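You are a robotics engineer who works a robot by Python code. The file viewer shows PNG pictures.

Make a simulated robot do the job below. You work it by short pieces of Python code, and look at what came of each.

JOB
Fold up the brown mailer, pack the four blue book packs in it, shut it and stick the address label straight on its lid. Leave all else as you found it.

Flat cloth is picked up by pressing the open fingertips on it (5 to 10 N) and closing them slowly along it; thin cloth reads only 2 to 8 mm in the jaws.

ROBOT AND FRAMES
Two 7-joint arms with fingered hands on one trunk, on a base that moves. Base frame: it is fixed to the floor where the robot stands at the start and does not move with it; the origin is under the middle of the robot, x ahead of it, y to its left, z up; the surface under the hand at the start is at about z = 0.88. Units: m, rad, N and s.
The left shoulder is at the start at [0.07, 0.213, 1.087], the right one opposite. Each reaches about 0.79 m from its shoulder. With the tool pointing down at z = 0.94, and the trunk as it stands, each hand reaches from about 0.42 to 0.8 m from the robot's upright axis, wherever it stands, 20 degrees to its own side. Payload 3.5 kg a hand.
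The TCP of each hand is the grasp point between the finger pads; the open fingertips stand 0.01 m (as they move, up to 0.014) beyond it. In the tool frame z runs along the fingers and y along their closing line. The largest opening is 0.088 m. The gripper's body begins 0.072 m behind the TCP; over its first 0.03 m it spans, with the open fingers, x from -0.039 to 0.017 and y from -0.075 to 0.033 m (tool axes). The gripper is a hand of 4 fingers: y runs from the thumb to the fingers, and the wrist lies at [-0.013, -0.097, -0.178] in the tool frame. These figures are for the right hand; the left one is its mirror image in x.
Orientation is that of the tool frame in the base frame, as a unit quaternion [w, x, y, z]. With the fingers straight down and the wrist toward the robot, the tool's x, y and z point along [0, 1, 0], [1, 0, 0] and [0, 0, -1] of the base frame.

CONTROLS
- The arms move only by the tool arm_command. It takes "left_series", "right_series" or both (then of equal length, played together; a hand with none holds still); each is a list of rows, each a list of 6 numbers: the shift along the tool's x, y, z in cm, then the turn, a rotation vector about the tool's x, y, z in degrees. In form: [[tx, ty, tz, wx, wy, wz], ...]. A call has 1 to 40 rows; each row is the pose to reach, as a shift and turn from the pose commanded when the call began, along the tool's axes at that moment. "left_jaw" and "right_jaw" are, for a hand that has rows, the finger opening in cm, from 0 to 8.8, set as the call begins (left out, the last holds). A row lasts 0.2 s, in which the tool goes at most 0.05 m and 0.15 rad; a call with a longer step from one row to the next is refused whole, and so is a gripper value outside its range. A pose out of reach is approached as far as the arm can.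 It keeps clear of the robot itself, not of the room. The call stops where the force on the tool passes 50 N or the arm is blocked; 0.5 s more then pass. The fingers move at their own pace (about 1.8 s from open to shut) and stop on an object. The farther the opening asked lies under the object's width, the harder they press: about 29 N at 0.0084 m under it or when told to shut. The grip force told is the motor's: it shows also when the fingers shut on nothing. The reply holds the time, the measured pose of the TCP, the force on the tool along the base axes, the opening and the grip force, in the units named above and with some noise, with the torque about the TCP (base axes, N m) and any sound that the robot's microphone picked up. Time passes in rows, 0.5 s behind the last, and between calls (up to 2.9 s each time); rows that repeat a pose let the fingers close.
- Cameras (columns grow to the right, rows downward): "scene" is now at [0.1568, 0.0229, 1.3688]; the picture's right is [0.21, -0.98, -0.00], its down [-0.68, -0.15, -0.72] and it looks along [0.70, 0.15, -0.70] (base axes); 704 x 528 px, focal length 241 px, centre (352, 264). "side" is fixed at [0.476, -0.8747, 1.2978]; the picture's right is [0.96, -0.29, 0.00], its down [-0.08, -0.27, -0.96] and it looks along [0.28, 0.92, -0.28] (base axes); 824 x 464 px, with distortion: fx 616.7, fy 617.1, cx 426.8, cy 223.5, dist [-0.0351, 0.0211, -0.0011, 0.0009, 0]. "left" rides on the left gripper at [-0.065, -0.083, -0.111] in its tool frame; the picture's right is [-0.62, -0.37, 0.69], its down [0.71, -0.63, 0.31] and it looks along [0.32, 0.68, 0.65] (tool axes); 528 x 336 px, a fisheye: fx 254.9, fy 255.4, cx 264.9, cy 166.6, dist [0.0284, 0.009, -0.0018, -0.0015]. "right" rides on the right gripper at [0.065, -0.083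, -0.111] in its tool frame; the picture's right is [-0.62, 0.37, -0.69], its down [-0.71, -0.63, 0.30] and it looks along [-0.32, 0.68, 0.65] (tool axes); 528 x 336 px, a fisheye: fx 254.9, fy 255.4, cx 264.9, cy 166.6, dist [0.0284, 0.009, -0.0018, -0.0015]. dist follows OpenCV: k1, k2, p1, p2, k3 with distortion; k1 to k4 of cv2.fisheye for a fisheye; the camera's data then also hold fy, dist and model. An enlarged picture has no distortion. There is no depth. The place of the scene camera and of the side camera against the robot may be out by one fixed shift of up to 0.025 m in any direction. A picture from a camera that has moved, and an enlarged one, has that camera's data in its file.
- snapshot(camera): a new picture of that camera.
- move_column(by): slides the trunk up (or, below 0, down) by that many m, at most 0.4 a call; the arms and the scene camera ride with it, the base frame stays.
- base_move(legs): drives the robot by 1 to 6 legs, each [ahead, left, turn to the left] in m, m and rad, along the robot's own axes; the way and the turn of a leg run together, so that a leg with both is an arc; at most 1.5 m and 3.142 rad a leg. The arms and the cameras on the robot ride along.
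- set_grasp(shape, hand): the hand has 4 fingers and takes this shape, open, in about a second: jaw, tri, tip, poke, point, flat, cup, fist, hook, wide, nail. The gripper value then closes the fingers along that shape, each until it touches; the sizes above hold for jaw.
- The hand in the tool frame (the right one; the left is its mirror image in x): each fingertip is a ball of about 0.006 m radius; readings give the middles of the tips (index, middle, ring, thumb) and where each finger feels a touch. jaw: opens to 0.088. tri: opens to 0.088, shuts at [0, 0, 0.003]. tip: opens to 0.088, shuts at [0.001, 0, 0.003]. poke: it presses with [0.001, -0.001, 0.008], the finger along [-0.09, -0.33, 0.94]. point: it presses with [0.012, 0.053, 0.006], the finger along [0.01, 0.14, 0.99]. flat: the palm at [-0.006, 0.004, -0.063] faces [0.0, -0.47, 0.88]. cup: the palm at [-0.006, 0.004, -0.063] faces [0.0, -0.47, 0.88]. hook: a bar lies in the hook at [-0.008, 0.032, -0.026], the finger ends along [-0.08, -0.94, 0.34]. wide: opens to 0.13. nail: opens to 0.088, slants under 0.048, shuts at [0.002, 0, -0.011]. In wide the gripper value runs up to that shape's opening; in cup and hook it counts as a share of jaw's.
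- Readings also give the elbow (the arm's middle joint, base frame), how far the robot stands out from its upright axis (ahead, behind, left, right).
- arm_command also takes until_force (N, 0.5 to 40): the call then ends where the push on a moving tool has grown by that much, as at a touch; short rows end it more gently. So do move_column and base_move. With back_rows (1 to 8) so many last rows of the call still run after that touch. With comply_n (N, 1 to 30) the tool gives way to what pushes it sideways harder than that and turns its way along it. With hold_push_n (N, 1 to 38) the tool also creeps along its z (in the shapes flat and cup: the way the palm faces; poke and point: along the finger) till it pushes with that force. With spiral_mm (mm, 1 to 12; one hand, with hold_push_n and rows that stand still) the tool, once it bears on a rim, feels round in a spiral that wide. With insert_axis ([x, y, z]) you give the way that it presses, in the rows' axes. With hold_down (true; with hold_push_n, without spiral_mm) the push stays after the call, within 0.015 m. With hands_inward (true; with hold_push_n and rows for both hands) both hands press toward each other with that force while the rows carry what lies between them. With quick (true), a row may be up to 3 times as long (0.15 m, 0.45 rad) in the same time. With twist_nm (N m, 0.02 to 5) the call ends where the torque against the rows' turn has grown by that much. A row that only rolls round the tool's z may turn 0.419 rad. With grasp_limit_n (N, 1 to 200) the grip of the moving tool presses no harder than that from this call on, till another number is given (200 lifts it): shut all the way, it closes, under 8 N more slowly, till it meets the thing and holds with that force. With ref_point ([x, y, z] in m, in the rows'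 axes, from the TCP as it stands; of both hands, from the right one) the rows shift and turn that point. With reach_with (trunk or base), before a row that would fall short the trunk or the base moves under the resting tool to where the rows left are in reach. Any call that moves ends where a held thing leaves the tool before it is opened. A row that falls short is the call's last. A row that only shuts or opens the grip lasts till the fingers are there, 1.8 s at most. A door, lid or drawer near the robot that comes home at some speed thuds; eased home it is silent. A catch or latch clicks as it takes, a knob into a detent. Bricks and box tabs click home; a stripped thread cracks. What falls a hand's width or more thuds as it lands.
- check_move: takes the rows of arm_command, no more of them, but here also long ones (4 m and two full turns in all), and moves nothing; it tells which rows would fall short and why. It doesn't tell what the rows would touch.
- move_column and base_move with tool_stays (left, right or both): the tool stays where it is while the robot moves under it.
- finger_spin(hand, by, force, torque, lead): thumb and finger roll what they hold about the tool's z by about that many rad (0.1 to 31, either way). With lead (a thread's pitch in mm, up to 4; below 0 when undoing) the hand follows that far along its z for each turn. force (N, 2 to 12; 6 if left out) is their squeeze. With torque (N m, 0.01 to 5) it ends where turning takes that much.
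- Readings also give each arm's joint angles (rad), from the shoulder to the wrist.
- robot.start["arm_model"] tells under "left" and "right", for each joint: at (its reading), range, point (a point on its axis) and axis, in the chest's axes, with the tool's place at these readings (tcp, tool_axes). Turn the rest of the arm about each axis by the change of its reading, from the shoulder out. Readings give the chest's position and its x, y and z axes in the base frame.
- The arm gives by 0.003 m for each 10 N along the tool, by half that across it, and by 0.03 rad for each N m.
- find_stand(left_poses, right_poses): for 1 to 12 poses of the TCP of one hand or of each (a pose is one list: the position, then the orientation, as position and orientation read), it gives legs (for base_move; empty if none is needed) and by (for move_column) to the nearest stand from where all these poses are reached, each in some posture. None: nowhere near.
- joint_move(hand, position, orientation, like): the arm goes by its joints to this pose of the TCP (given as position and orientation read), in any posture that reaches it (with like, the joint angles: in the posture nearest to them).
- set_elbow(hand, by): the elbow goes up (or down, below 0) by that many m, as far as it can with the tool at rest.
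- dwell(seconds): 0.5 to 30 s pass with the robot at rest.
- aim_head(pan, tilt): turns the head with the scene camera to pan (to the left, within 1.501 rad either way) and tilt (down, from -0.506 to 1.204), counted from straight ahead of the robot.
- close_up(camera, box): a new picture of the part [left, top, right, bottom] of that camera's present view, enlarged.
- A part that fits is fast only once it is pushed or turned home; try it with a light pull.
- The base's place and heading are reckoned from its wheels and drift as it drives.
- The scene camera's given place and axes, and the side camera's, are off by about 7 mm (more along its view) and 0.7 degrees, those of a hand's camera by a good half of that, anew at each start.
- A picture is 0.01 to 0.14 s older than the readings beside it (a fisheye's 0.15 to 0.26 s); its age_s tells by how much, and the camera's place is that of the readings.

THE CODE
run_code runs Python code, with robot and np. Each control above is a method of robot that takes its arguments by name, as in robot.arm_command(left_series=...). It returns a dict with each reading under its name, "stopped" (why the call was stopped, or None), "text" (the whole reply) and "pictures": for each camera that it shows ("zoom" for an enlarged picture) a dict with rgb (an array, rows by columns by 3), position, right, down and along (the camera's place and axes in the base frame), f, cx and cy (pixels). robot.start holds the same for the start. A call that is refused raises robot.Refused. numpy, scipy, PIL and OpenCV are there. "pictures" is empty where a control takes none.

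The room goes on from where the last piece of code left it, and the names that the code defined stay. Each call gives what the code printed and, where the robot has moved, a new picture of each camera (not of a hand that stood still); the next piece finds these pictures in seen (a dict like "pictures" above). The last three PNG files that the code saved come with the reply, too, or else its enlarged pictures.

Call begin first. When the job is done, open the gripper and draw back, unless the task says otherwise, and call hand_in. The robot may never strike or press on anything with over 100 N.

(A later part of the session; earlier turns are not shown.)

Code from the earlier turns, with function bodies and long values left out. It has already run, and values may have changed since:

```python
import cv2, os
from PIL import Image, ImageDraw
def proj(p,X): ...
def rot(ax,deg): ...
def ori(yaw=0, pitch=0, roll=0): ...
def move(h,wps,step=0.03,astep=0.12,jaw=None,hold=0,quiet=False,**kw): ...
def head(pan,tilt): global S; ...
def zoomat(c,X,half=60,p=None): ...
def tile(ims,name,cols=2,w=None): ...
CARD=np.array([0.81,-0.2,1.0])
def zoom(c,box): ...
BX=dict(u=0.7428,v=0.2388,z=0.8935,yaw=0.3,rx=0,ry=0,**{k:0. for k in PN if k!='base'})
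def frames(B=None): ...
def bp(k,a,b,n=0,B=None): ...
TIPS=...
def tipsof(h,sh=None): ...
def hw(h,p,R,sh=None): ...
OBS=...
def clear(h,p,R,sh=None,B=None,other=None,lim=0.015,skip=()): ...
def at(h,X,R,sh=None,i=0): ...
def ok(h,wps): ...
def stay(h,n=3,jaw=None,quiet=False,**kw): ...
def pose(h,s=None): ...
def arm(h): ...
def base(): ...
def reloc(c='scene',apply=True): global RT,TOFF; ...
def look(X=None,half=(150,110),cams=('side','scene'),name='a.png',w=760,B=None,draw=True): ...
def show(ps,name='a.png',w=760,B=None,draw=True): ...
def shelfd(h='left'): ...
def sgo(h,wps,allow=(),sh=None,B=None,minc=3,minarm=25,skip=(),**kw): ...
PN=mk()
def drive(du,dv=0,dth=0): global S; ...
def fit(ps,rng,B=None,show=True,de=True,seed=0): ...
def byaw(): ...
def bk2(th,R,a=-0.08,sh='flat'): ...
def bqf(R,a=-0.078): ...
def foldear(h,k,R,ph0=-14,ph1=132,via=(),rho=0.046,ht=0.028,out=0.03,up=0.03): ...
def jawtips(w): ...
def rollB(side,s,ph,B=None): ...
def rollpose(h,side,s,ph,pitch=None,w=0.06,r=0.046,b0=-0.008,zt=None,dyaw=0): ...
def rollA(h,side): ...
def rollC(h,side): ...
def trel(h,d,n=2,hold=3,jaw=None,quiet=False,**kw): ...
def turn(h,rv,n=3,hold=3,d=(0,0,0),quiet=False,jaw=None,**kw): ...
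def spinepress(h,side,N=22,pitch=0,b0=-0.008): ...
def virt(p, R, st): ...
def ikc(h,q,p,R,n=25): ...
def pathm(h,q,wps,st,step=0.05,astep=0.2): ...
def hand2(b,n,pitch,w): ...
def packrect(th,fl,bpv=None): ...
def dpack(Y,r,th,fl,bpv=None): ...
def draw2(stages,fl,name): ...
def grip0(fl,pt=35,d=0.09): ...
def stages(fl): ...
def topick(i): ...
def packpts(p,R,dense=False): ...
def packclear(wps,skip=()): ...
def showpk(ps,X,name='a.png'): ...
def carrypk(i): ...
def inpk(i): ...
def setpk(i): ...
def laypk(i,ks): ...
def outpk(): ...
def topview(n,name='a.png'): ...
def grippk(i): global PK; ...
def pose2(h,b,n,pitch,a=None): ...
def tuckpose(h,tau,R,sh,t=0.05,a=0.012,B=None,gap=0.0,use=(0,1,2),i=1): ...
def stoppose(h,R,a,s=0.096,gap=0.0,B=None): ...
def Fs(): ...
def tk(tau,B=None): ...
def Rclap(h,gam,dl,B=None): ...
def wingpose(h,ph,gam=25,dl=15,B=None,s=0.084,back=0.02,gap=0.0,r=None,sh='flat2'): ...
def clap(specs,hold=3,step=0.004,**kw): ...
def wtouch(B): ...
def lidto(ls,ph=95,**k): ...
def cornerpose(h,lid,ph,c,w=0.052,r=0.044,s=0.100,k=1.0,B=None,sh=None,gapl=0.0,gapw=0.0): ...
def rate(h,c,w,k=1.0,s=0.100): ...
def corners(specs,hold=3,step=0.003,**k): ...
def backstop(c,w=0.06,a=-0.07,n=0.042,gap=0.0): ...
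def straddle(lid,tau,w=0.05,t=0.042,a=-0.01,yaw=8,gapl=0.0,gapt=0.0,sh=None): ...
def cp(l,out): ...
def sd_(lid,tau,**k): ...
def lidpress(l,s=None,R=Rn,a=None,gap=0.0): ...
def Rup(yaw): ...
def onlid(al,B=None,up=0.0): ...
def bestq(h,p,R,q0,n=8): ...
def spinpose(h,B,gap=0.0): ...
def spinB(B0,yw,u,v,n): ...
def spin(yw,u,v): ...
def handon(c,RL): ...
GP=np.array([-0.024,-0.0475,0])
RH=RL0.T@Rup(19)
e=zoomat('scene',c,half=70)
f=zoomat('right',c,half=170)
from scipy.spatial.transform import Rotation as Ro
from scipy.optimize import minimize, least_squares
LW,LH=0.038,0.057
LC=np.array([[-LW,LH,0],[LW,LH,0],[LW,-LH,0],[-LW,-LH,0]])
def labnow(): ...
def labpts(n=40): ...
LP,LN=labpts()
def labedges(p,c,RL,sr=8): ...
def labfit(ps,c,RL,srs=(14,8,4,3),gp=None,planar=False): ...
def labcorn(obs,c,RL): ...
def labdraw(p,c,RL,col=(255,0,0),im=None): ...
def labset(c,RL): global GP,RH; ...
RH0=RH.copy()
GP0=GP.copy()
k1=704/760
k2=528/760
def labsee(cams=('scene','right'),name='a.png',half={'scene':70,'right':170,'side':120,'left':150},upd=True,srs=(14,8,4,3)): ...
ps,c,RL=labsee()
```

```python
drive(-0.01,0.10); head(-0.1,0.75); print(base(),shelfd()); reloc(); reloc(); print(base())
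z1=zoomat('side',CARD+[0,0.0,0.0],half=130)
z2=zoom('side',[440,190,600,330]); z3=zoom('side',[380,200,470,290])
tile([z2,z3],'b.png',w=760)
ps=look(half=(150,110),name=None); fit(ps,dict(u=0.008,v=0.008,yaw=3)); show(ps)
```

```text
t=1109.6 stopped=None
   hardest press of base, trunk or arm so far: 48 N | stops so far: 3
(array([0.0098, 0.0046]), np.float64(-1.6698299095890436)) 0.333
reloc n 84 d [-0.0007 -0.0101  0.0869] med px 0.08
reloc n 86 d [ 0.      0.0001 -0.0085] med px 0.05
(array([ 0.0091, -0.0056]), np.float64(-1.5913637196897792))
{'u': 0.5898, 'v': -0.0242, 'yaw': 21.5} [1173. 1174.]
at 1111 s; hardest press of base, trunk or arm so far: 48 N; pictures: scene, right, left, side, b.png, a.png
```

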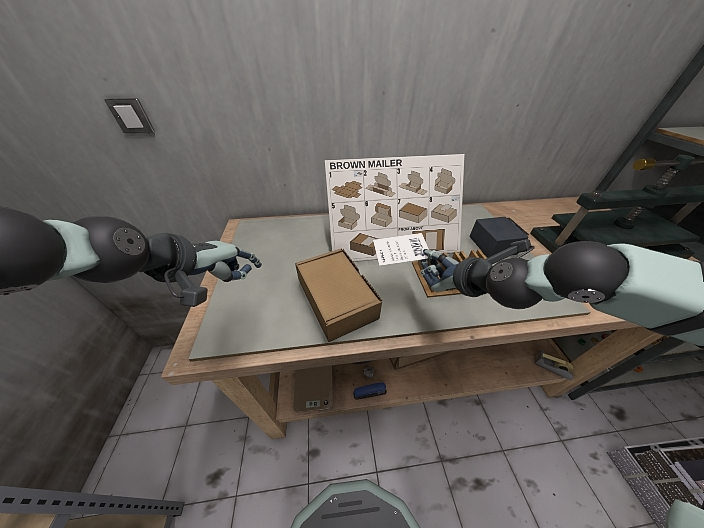

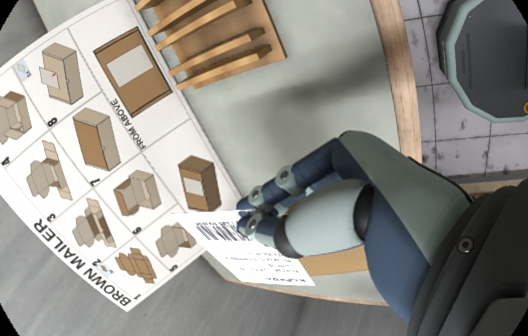

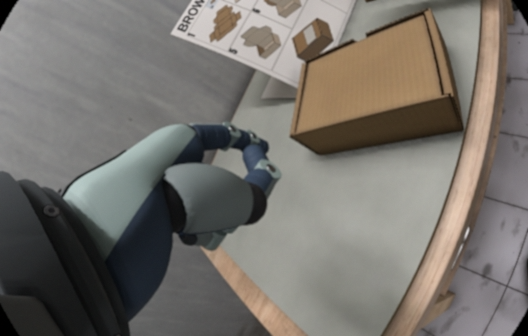

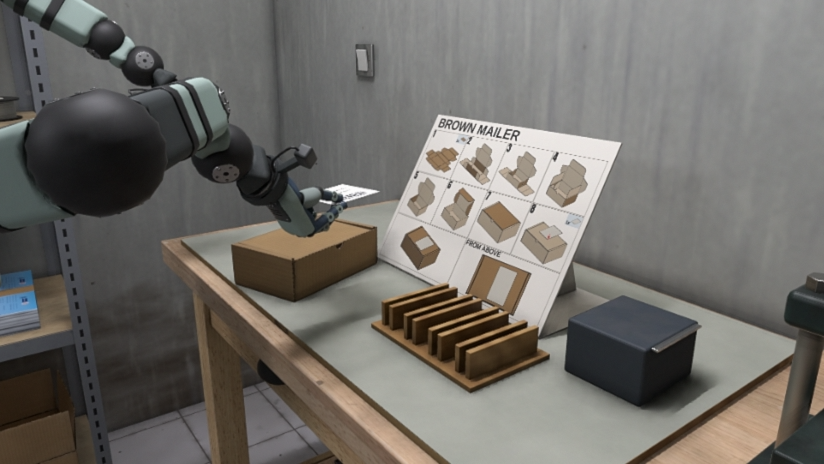

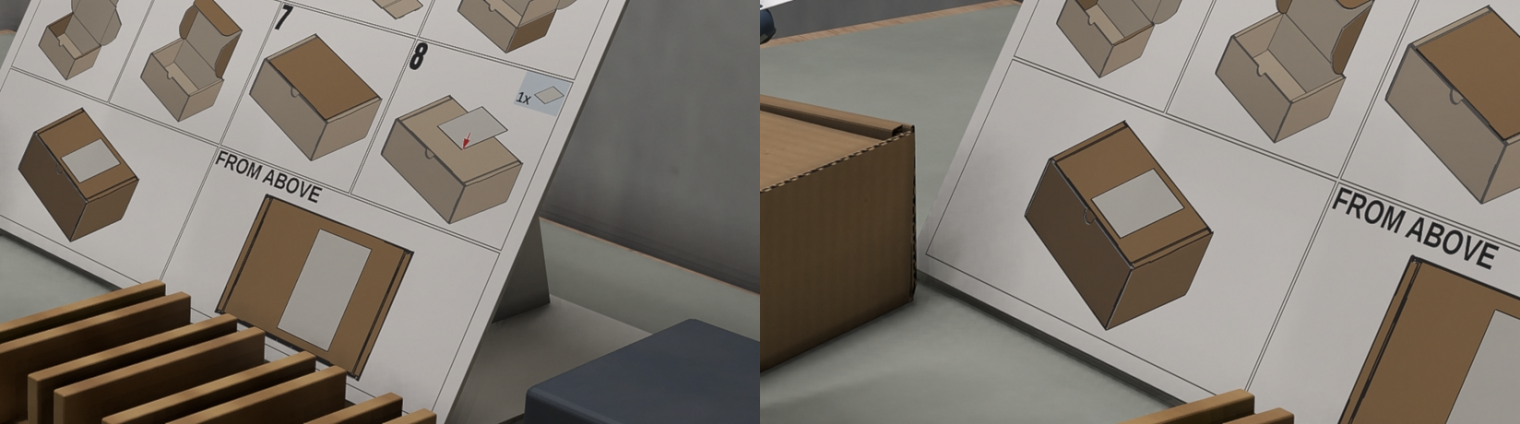

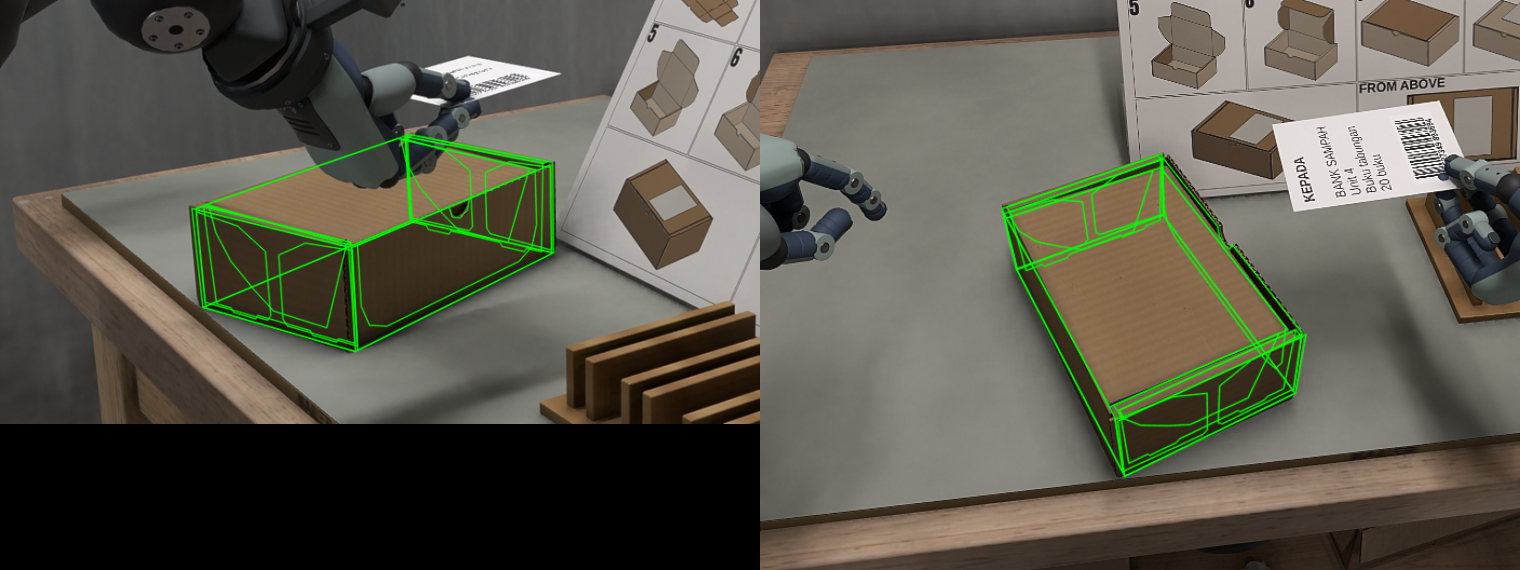

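```python
print(PN['lid']); print(TIPS.keys())
Rk,tk=frames()['lid']; Rb_,tb=frames()['base']
print('lid pts in base', [ (np.round((bp('lid',a,b)-tb)@Rb_,4)) for a,b in PN['lid'][3]])
ps,c,RL=labsee(('scene','right','side'),half={'scene':70,'right':170,'side':70},name=None)
def knuck(p,R):
    X,r,lab=hw('right',p,R,None); L=(X-tb)@Rb_; h=L[:,2]-r-0.0715; i=np.argsort(h)[:3]; return [(lab[j],np.round(L[j,:2],3).tolist(),round(h[j]*1000,1)) for j in i]
G1,R1=GP.copy(),RH.copy(); GP,RH=GP0,RH0
print('rehearsal',knuck(*handon(*onlid(24))))
GP,RH=G1,R1
def onlid2(be,B=None,up=0.0,da=0,db=0):
    Rb_,tb=frames(B)['base']; Rs=Rb_@rot('u',1.5); ed=tb+Rb_@[0.020+LW+da,db,0.0715+up]; RL=Rs@rot('v',be); return ed-RL@[LW,0,0],RL
for al in(16,20,24): print('far',al,knuck(*handon(*onlid(al))))
for be in(12,16,20,24):
    p,R=handon(*onlid2(be)); print('long',be,knuck(p,R),p, ok('right',[(p+[0,0,0.03],R),(p,R)]))
```

```text
('back', (0, 0.1397), (0, 1), [(-0.097, 0.1397), (0.097, 0.1397), (0.097, 0.2737), (-0.097, 0.2737)])
dict_keys(['jaw', 'shut', 'point', 'poke', 'flat', 'flat2'])
lid pts in base [array([-0.097 ,  0.0704,  0.0705]), array([0.097 , 0.0704, 0.0705]), array([ 0.097 , -0.0635,  0.067 ]), array([-0.097 , -0.0635,  0.067 ])]
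labfit n [143, 132, 100] med 0.61
GP [-0.0254 -0.0467 -0.0015] change deg (label axes) [0.2 0.1 0.6] vs nominal [-5.8 -6.7 -1.9]
rehearsal [('f2', [-0.079, -0.043], np.float64(4.8)), ('f2', [-0.067, -0.043], np.float64(5.8)), ('f2', [-0.054, -0.044], np.float64(6.7))]
far 16 [('f1', [-0.041, -0.049], np.float64(-4.0)), ('f2', [-0.045, -0.042], np.float64(-3.5)), ('f2', [-0.058, -0.042], np.float64(-2.8))]
far 20 [('f1', [-0.041, -0.048], np.float64(3.3)), ('f2', [-0.045, -0.042], np.float64(3.4)), ('f2', [-0.058, -0.041], np.float64(4.1))]
far 24 [('f2', [-0.045, -0.041], np.float64(10.3)), ('f1', [-0.041, -0.047], np.float64(10.7)), ('f2', [-0.058, -0.04], np.float64(10.9))]
long 12 [('f0', [-0.039, -0.061], np.float64(-16.5)), ('f1', [-0.044, -0.046], np.float64(-14.6)), ('f0', [-0.051, -0.066], np.float64(-13.9))] [ 0.6005 -0.0714  0.9754] True
long 16 [('f0', [-0.039, -0.061], np.float64(-9.7)), ('f1', [-0.044, -0.046], np.float64(-7.4)), ('f0', [-0.051, -0.066], np.float64(-6.3))] [ 0.6014 -0.0712  0.9799] True
long 20 [('f0', [-0.039, -0.062], np.float64(-2.9)), ('f1', [-0.043, -0.046], np.float64(-0.4)), ('f0', [-0.029, -0.059], np.float64(0.7))] [ 0.6027 -0.0708  0.9844] True
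long 24 [('f0', [-0.038, -0.062], np.float64(3.8)), ('f1', [-0.042, -0.046], np.float64(6.7)), ('f0', [-0.029, -0.06], np.float64(6.8))] [ 0.6042 -0.0703  0.9887] True
at 1111 s; hardest press of base, trunk or arm so far: 48 N; pictures: scene, side, 1726_zoom.png, 1728_zoom.png, 1731_zoom.png
```

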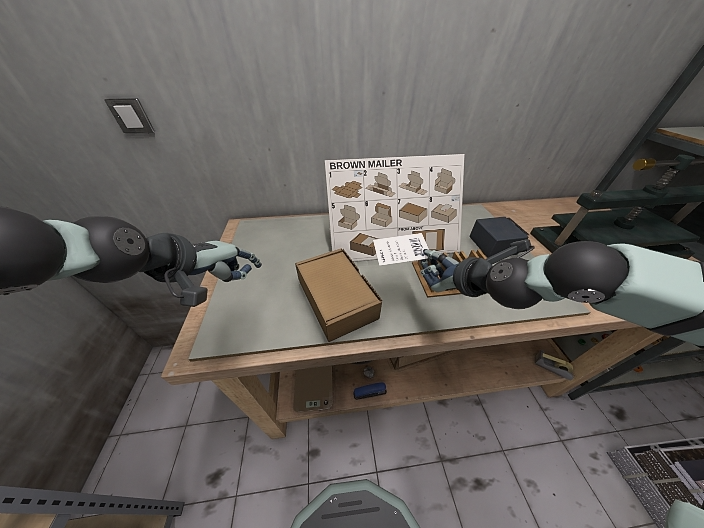

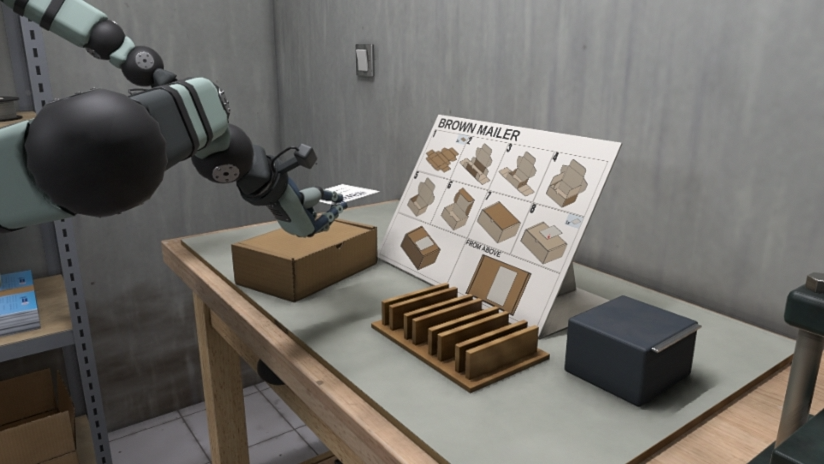

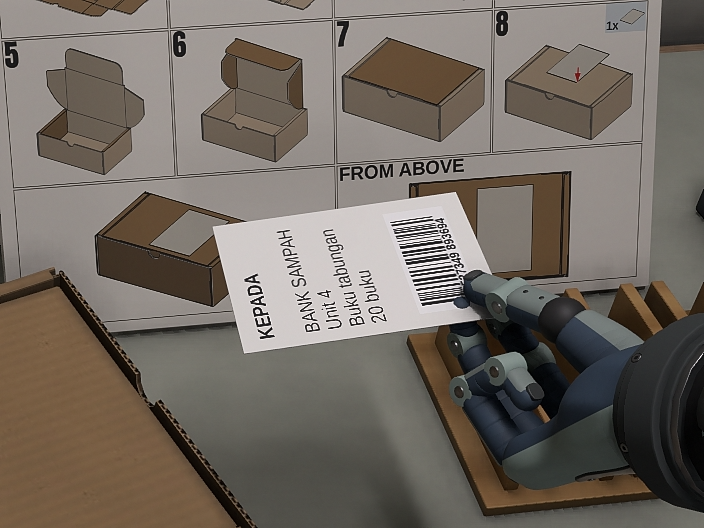

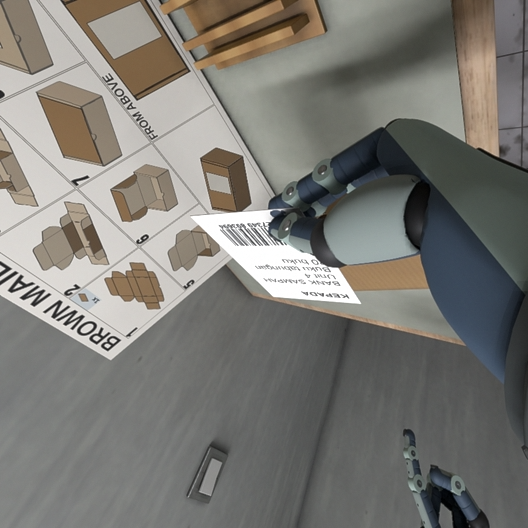

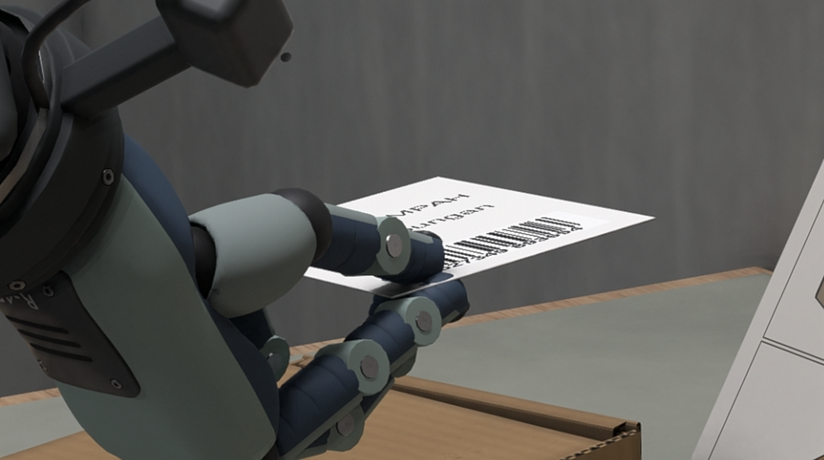

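```python
def onlid(al,B=None,up=0.0,da=0,db=0):
    Rb_,tb=frames(B)['base']; far=tb+Rb_@[0.020+da,0.059+db,0.0720+up]; RL=Rb_@rot('u',-al); return far-RL@[0,0.057,0],RL
def labrel(c,RL,B=None):
    Rb_,tb=frames(B)['base']; L=(c+LC@RL.T-tb)@Rb_; x=Rb_.T@RL[:,0]
    print('corners a,b,h mm',np.round((L-[0,0,0.0716])*1000,1).tolist(),'yaw',round(np.degrees(np.arctan2(x[1],x[0])),2))
ps,c,RL=labsee(name=None)
p,R=handon(*onlid(20,up=0.02))
sgo('right',[(p+[0,-0.05,0.04],R),(p,R)],step=0.015,astep=0.08,hold=3)
ps,c,RL=labsee(('scene','right','side'),half={'scene':70,'right':170,'side':70},name=None); labrel(c,RL)
tile([labdraw(x,c,RL) for x in ps],'a.png',w=760)
```

```text
labfit n [142, 132] med 0.28
GP [-0.0262 -0.0464 -0.0002] change deg (label axes) [0.3 0.1 0. ] vs nominal [-5.5 -6.6 -1.9]
t=1114.1 stopped=None
R p=[ 0.5967 -0.0645  1.0207] y=[-0.02 -0.27 -0.96] z=[ 0.78  0.6  -0.19] F=[-0.2 -0.  -0.3] w=0.0000 g=7.5 mF=[0.64 0.12 0.13] touch=[[0.603, -0.067, 1.024], [0.594, -0.057, 1.018], None, [0.6, -0.063, 1.022]]
   hardest press of base, trunk or arm so far: 48 N | stops so far: 3
labfit n [143, 132, 63] med 0.27
GP [-0.0235 -0.0472 -0.0007] change deg (label axes) [-0.3 -0.1 -0.2] vs nominal [-5.8 -6.8 -2.1]
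corners a,b,h mm [[-19.5, 59.2, 20.8], [56.5, 58.9, 20.9], [56.0, -48.1, 60.2], [-20.0, -47.8, 60.0]] yaw -0.19
at 1114 s; hardest press of base, trunk or arm so far: 48 N; pictures: scene, right, side, a.png
```

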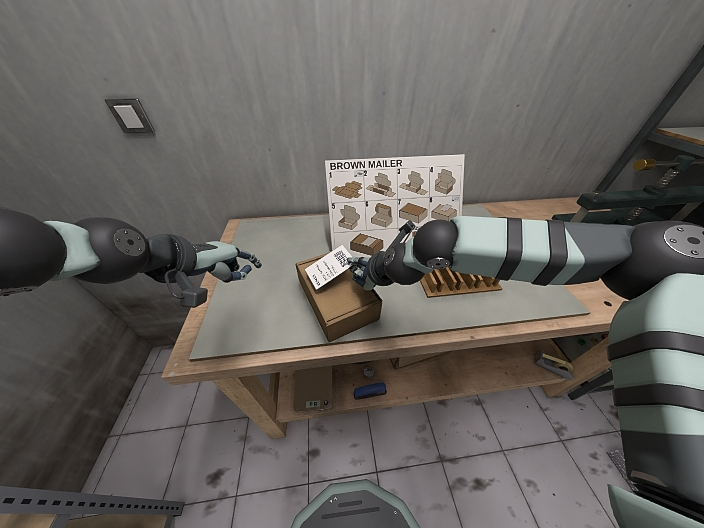

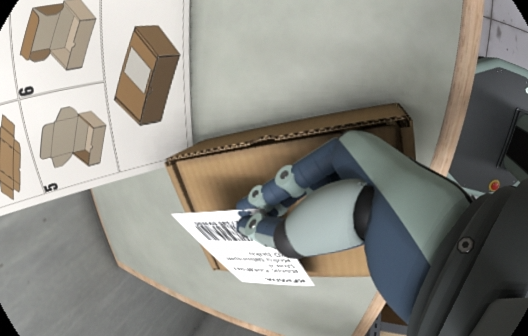

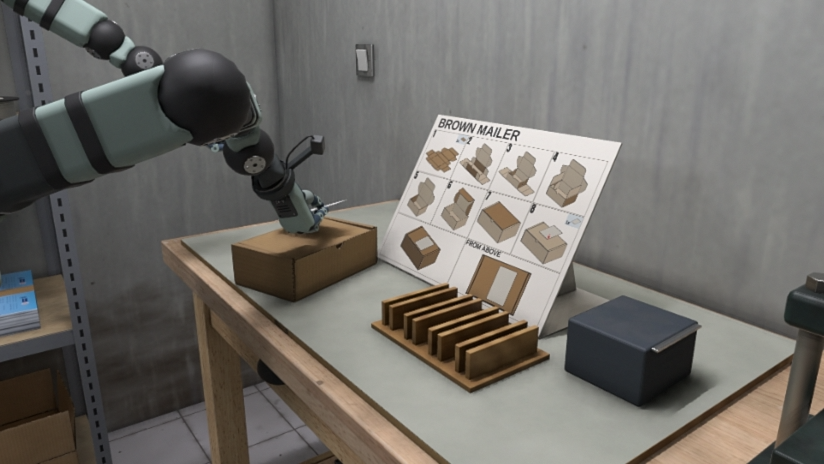

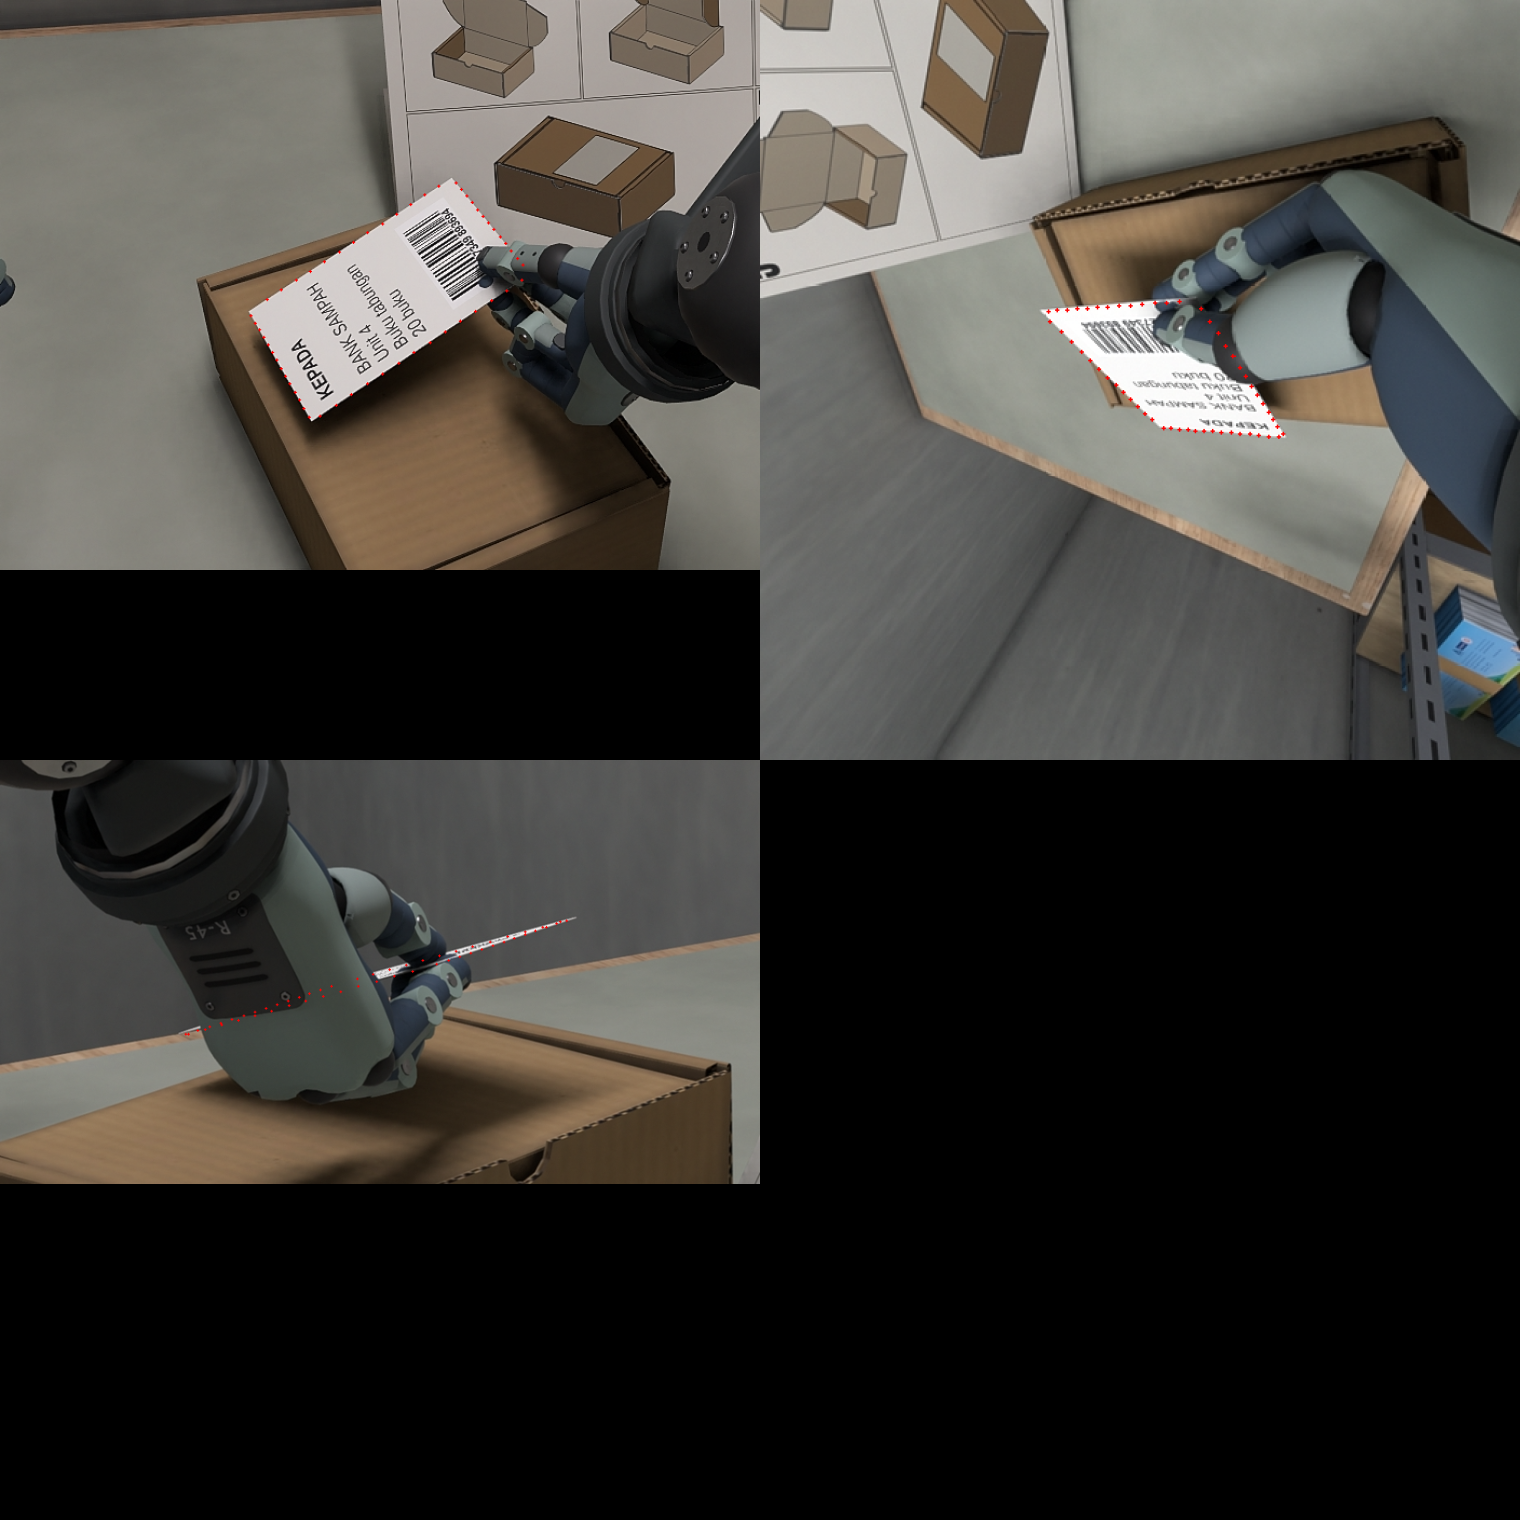

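```python
def boxortho(p,h=0.0716,s=4000,name=None,B=None,lines=True):
    Rb_,tb=frames(B)['base']; A,Bh=0.125,0.095; W=int(2*A*s); H=int(2*Bh*s)
    a,b=np.meshgrid((np.arange(W)+.5)/s-A,Bh-(np.arange(H)+.5)/s)
    uv=proj(p,np.c_[a.ravel(),b.ravel(),np.full(a.size,h)]@Rb_.T+tb).astype(np.float32)
    im=cv2.remap(np.ascontiguousarray(p['rgb']),uv[:,0].reshape(H,W),uv[:,1].reshape(H,W),cv2.INTER_CUBIC)
    if lines:
        for aa in np.arange(-0.12,0.1201,0.02):
            for bb in np.arange(-0.08,0.0801,0.01): cv2.drawMarker(im,(int((aa+A)*s),int((Bh-bb)*s)),(0,255,255),cv2.MARKER_CROSS,5,1)
    if name: Image.fromarray(im).save(name)
    return im
z=zoomat('scene',bp('base',0,0,0.07),half=60); boxortho(z,name='b.png')
c,RL=onlid(20); Xp=c+RL@[0,0.057-0.008,0]; Cb=Xp+RL[:,2]*0.0072
for yw in(-40,-55,-70):
    R_=ori(yw,-6); p_=at('left',Cb,R_); print(yw,p_,ok('left',[(p_+[0,0.03,0.06],R_),(p_,R_)]),clear('left',p_,R_,None,None,('right',*handon(c,RL),None),0.03))
print(tipsof('left'))
```

```text
-40 [0.5558 0.0756 0.9806] True [(3, 'lid', 'tip0'), (12, 'back', 'tip0'), (13, 'lid', 'f0'), (20, 'back', 'f0')]
-55 [0.5678 0.0826 0.9806] True [(3, 'lid', 'tip0'), (12, 'back', 'tip0'), (13, 'lid', 'f0'), (20, 'back', 'f0')]
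-70 [0.5813 0.0863 0.9806] True [(3, 'lid', 'tip0'), (12, 'back', 'tip0'), (13, 'lid', 'f0'), (20, 'back', 'f0')]
[[-0.0113  0.0526  0.0001]
 [ 0.0076 -0.0061 -0.0479]
 [ 0.0211 -0.0074 -0.0526]
 [-0.0146  0.0246 -0.0231]]
at 1114 s; hardest press of base, trunk or arm so far: 48 N; pictures: scene, side, b.png
```

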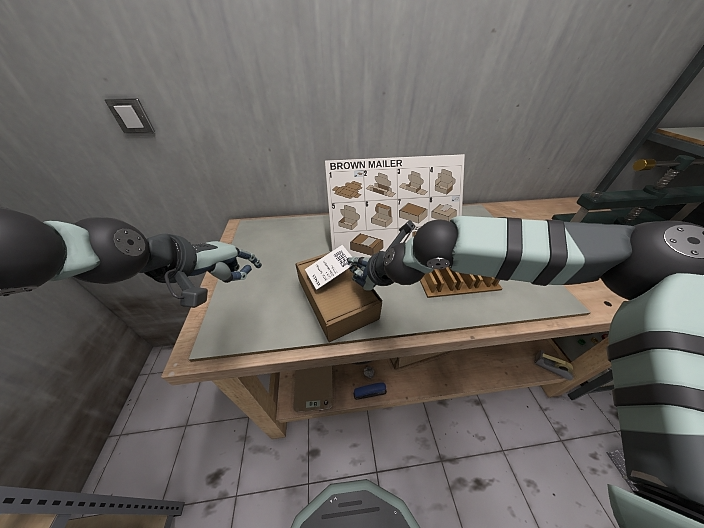

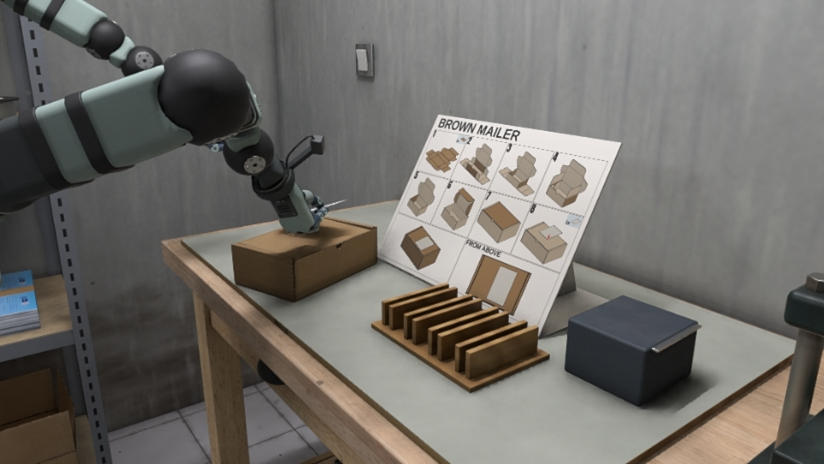

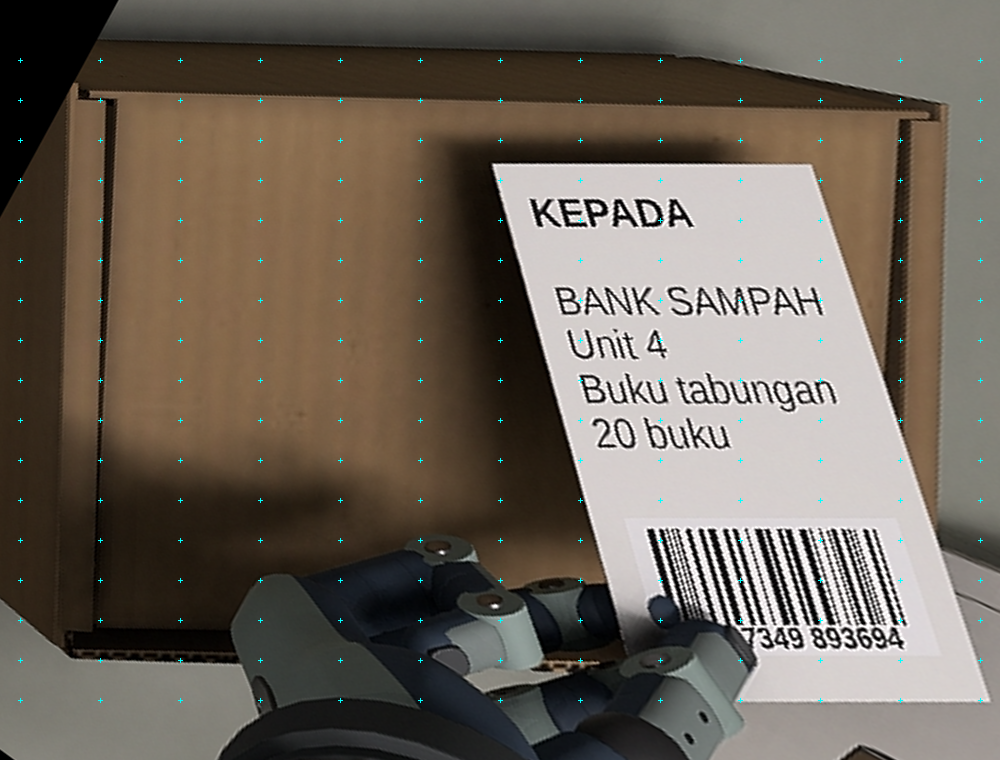

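```python
Rb_,tb=frames()['base']; d=Rb_@[0.0015,-0.0005,0]; BX['u']+=d[0]; BX['v']+=d[1]; BX['yaw']-=1.2; BX['lid']=92
z=zoomat('scene',bp('base',0,0,0.07),half=70); zl=zoomat('left',bp('base',0,0,0.07),half=110)
tile([boxortho(z),boxortho(zl)],'b.png',w=800)
```

```text
at 1114 s; hardest press of base, trunk or arm so far: 48 N; pictures: b.png
```

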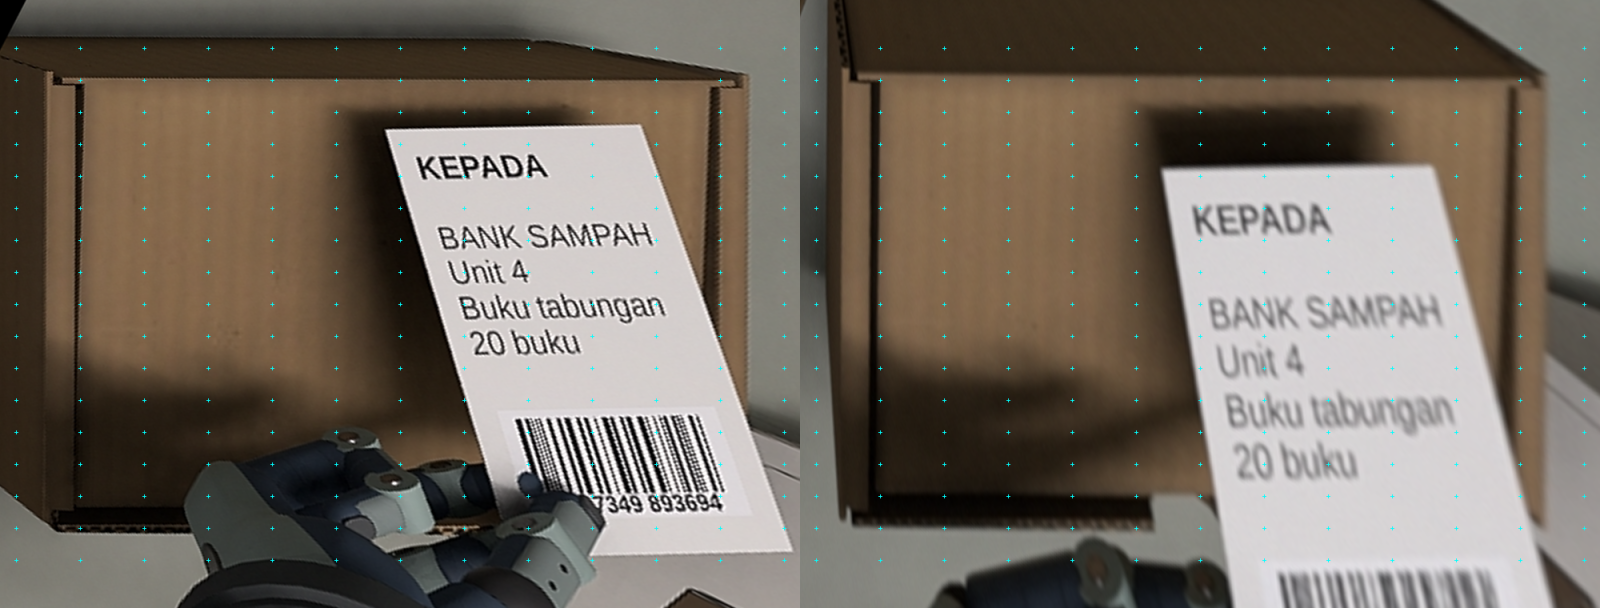

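```python
def labto(al,up,da=0,db=0,**kw):
    p,R=handon(*onlid(al,up=up,da=da,db=db)); move('right',[(p,R)],step=0.004,astep=0.04,hold=3,**kw)
F0=Fs() if callable(Fs) else None
labto(20,0.004)
c,RL=onlid(20); Xp=c+RL@[0,0.057-0.008,0]; Cb=Xp+RL[:,2]*0.0072
RLf=ori(-55,-6); pf=at('left',Cb,RLf)
sgo('left',[(pf+[-0.01,0.04,0.07],RLf),(pf+[0,0,0.02],RLf)],step=0.02,hold=2); print(shelfd())
ps,c,RL=labsee(('scene','right','left'),half={'scene':60,'right':170,'left':130},name=None); labrel(c,RL)
tile([labdraw(x,c,RL) for x in ps]+[zoomat('side',c,half=70)],'a.png',w=700)
```

```text
t=1115.8 stopped=None
R p=[ 0.5974 -0.0635  1.0044] y=[-0.03 -0.28 -0.96] z=[ 0.79  0.59 -0.19] F=[ 0.   0.3 -0.6] w=0.0000 g=7.5 mF=[0.02 0.19 0.38] touch=[[0.603, -0.066, 1.006], [0.595, -0.056, 1.002], None, [0.601, -0.062, 1.006]]
   hardest press of base, trunk or arm so far: 48 N | stops so far: 3
t=1118.3 stopped=None
L p=[0.5694 0.0839 1.003 ] y=[ 0.57 -0.81 -0.11] z=[-0.06  0.09 -0.99] F=[ 0.7 -0.3 -0.5] w=0.0807 g=0.2 mF=[ 0.2  -0.41  0.  ]
   hardest press of base, trunk or arm so far: 48 N | stops so far: 3
0.392
labfit n [121, 127, 105] med 0.35
GP [-0.0261 -0.0465  0.0004] change deg (label axes) [ 3.7  1.1 -0.3] vs nominal [-2.1 -5.8 -2.3]
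corners a,b,h mm [[-16.7, 61.3, 10.3], [59.3, 60.6, 9.0], [58.8, -48.7, 41.4], [-17.2, -48.0, 42.7]] yaw -0.54
at 1118 s; hardest press of base, trunk or arm so far: 48 N; pictures: scene, right, left, side, a.png
```

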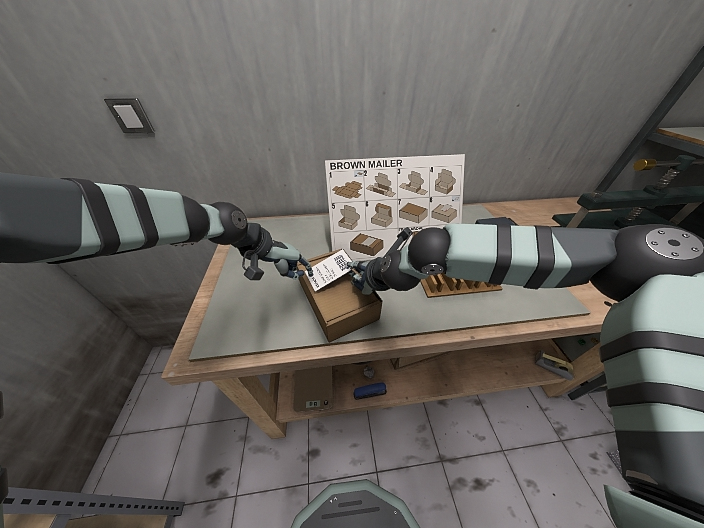

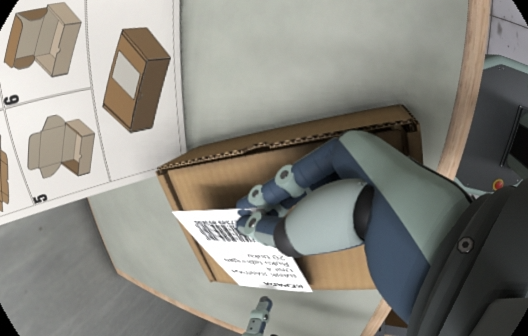

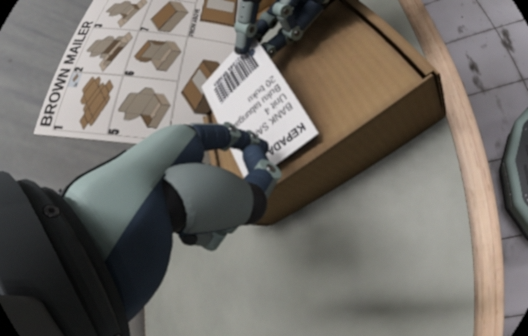

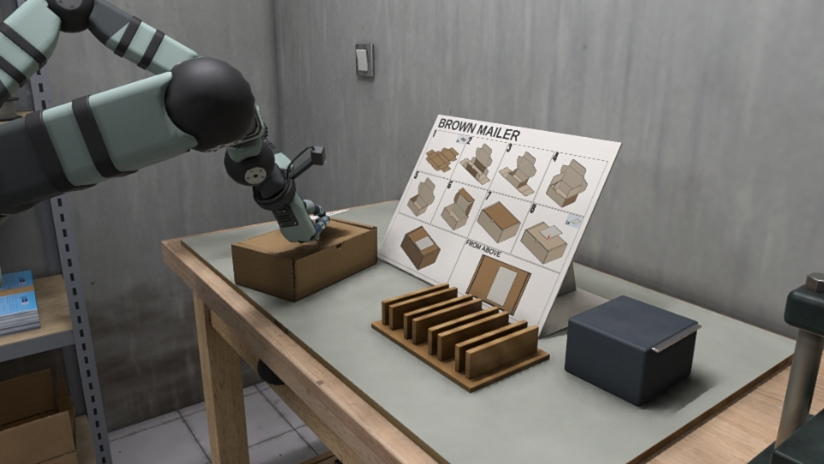

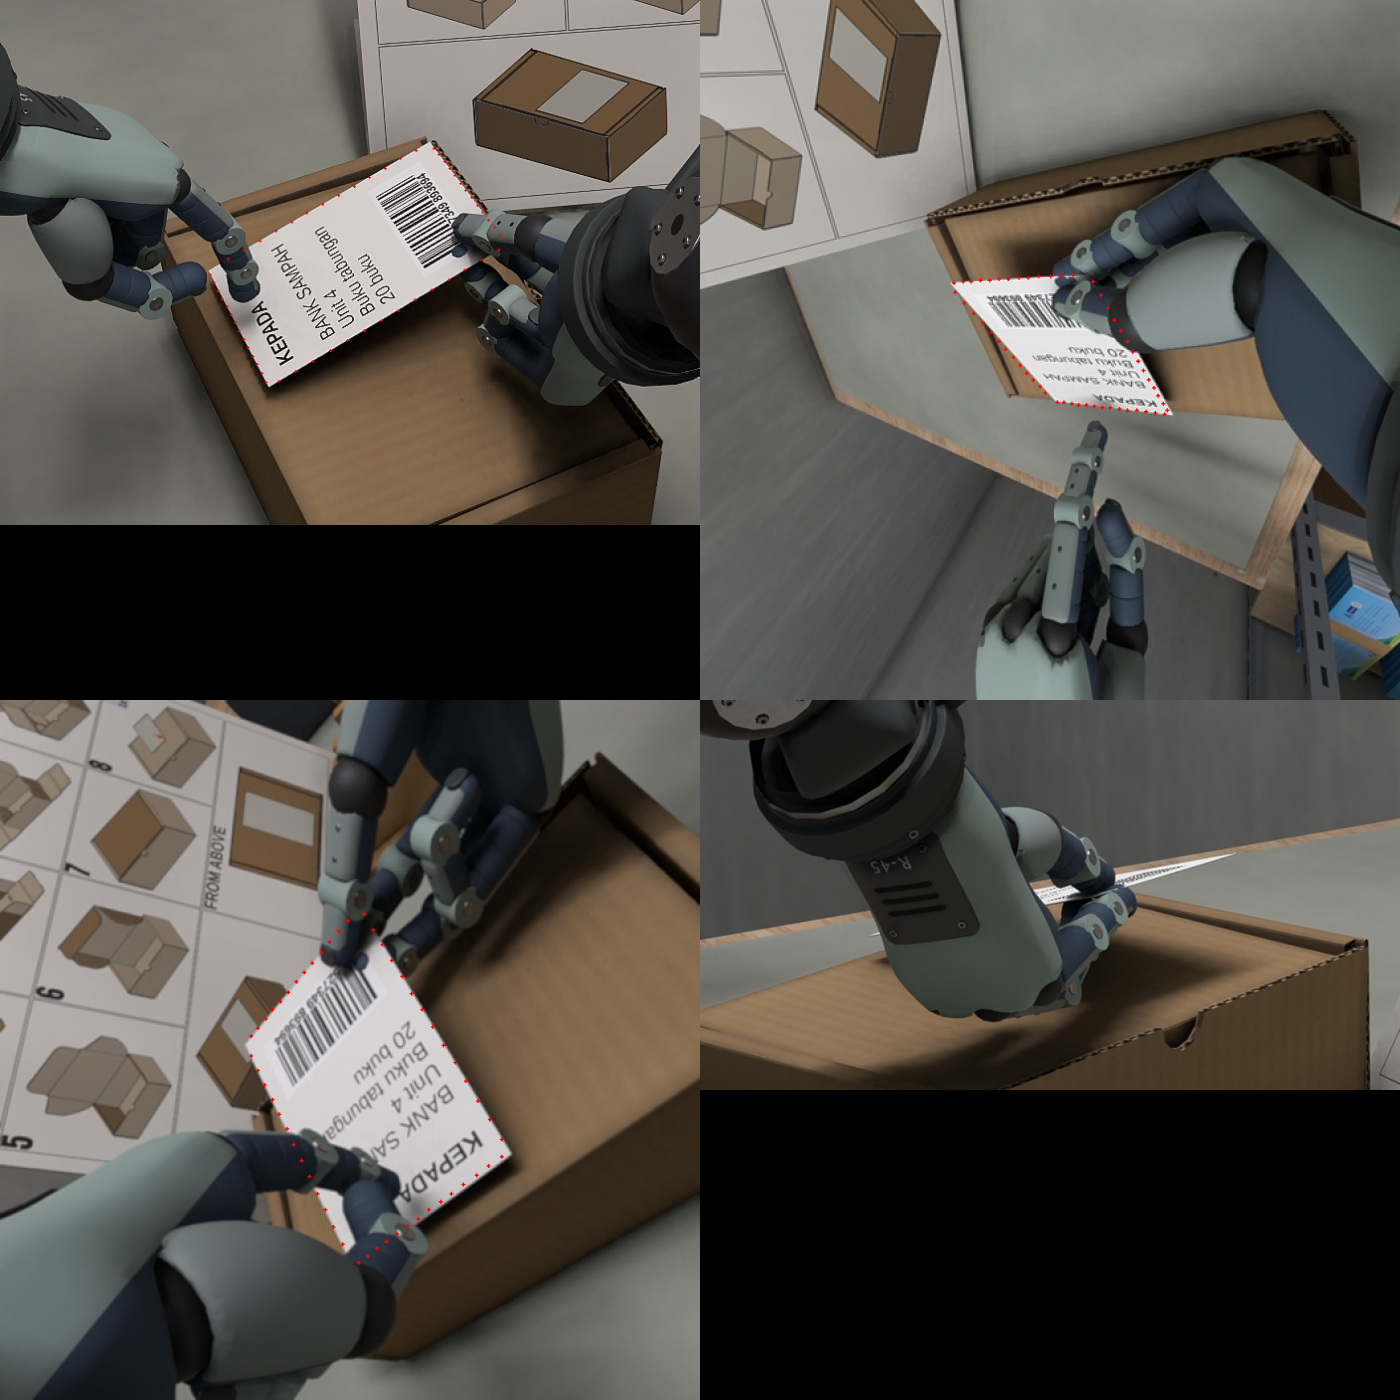

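```python
print(tipsof('right'))
stay('right',4)
print(tipsof('right'))
ps,c,RL=labsee(('scene','right','left'),half={'scene':60,'right':170,'left':130},name=None); labrel(c,RL)
c2,RL2=labfit(ps[:1],c,RL,(4,3)); labrel(c2,RL2)
c2,RL2=labfit(ps[2:],c,RL,(4,3)); labrel(c2,RL2)
Xe=c+RL@[0,0.057,0]
tile([zoomat('right',Xe,half=50),zoomat('left',c+RL@[-0.038,0.057,0],half=45),zoomat('scene',c+RL@[-0.03,-0.047,0],half=22),zoomat('side',c,half=50)],'a.png',w=700)
```

```text
[[ 0.0065  0.0022  0.0035]
 [-0.0078  0.0032  0.0036]
 [-0.0215 -0.0039 -0.0551]
 [ 0.0009 -0.0058  0.0029]]
t=1119.1 stopped=None
R p=[ 0.5975 -0.0638  1.0044] y=[-0.03 -0.28 -0.96] z=[ 0.79  0.59 -0.19] F=[-0.5  0.8 -0.4] w=0.0000 g=6.5 mF=[ 0.23 -0.28 -0.02] touch=[[0.604, -0.067, 1.007], [0.595, -0.056, 1.003], None, [0.601, -0.063, 1.006]]
   hardest press of base, trunk or arm so far: 48 N | stops so far: 3
[[ 0.0065  0.0022  0.0035]
 [-0.0065  0.0032  0.0024]
 [-0.0215 -0.0039 -0.0551]
 [-0.0003 -0.0062  0.0025]]
labfit n [121, 129, 105] med 0.38
GP [-0.0265 -0.0468  0.0006] change deg (label axes) [-1.3 -0.4 -0.6] vs nominal [-3.4 -6.2 -3. ]
corners a,b,h mm [[-15.1, 60.6, 7.4], [60.8, 59.2, 6.9], [59.2, -49.3, 41.8], [-16.8, -47.9, 42.4]] yaw -1.01
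labfit n [121] med 0.07
corners a,b,h mm [[-17.1, 61.0, 10.0], [58.9, 60.2, 9.0], [58.1, -48.8, 42.6], [-17.9, -47.9, 43.6]] yaw -0.64
labfit n [105] med 0.07
corners a,b,h mm [[-16.3, 63.4, 11.1], [59.6, 62.4, 10.0], [58.7, -46.7, 43.2], [-17.3, -45.7, 44.2]] yaw -0.73
at 1119 s; hardest press of base, trunk or arm so far: 48 N; pictures: scene, side, a.png
```

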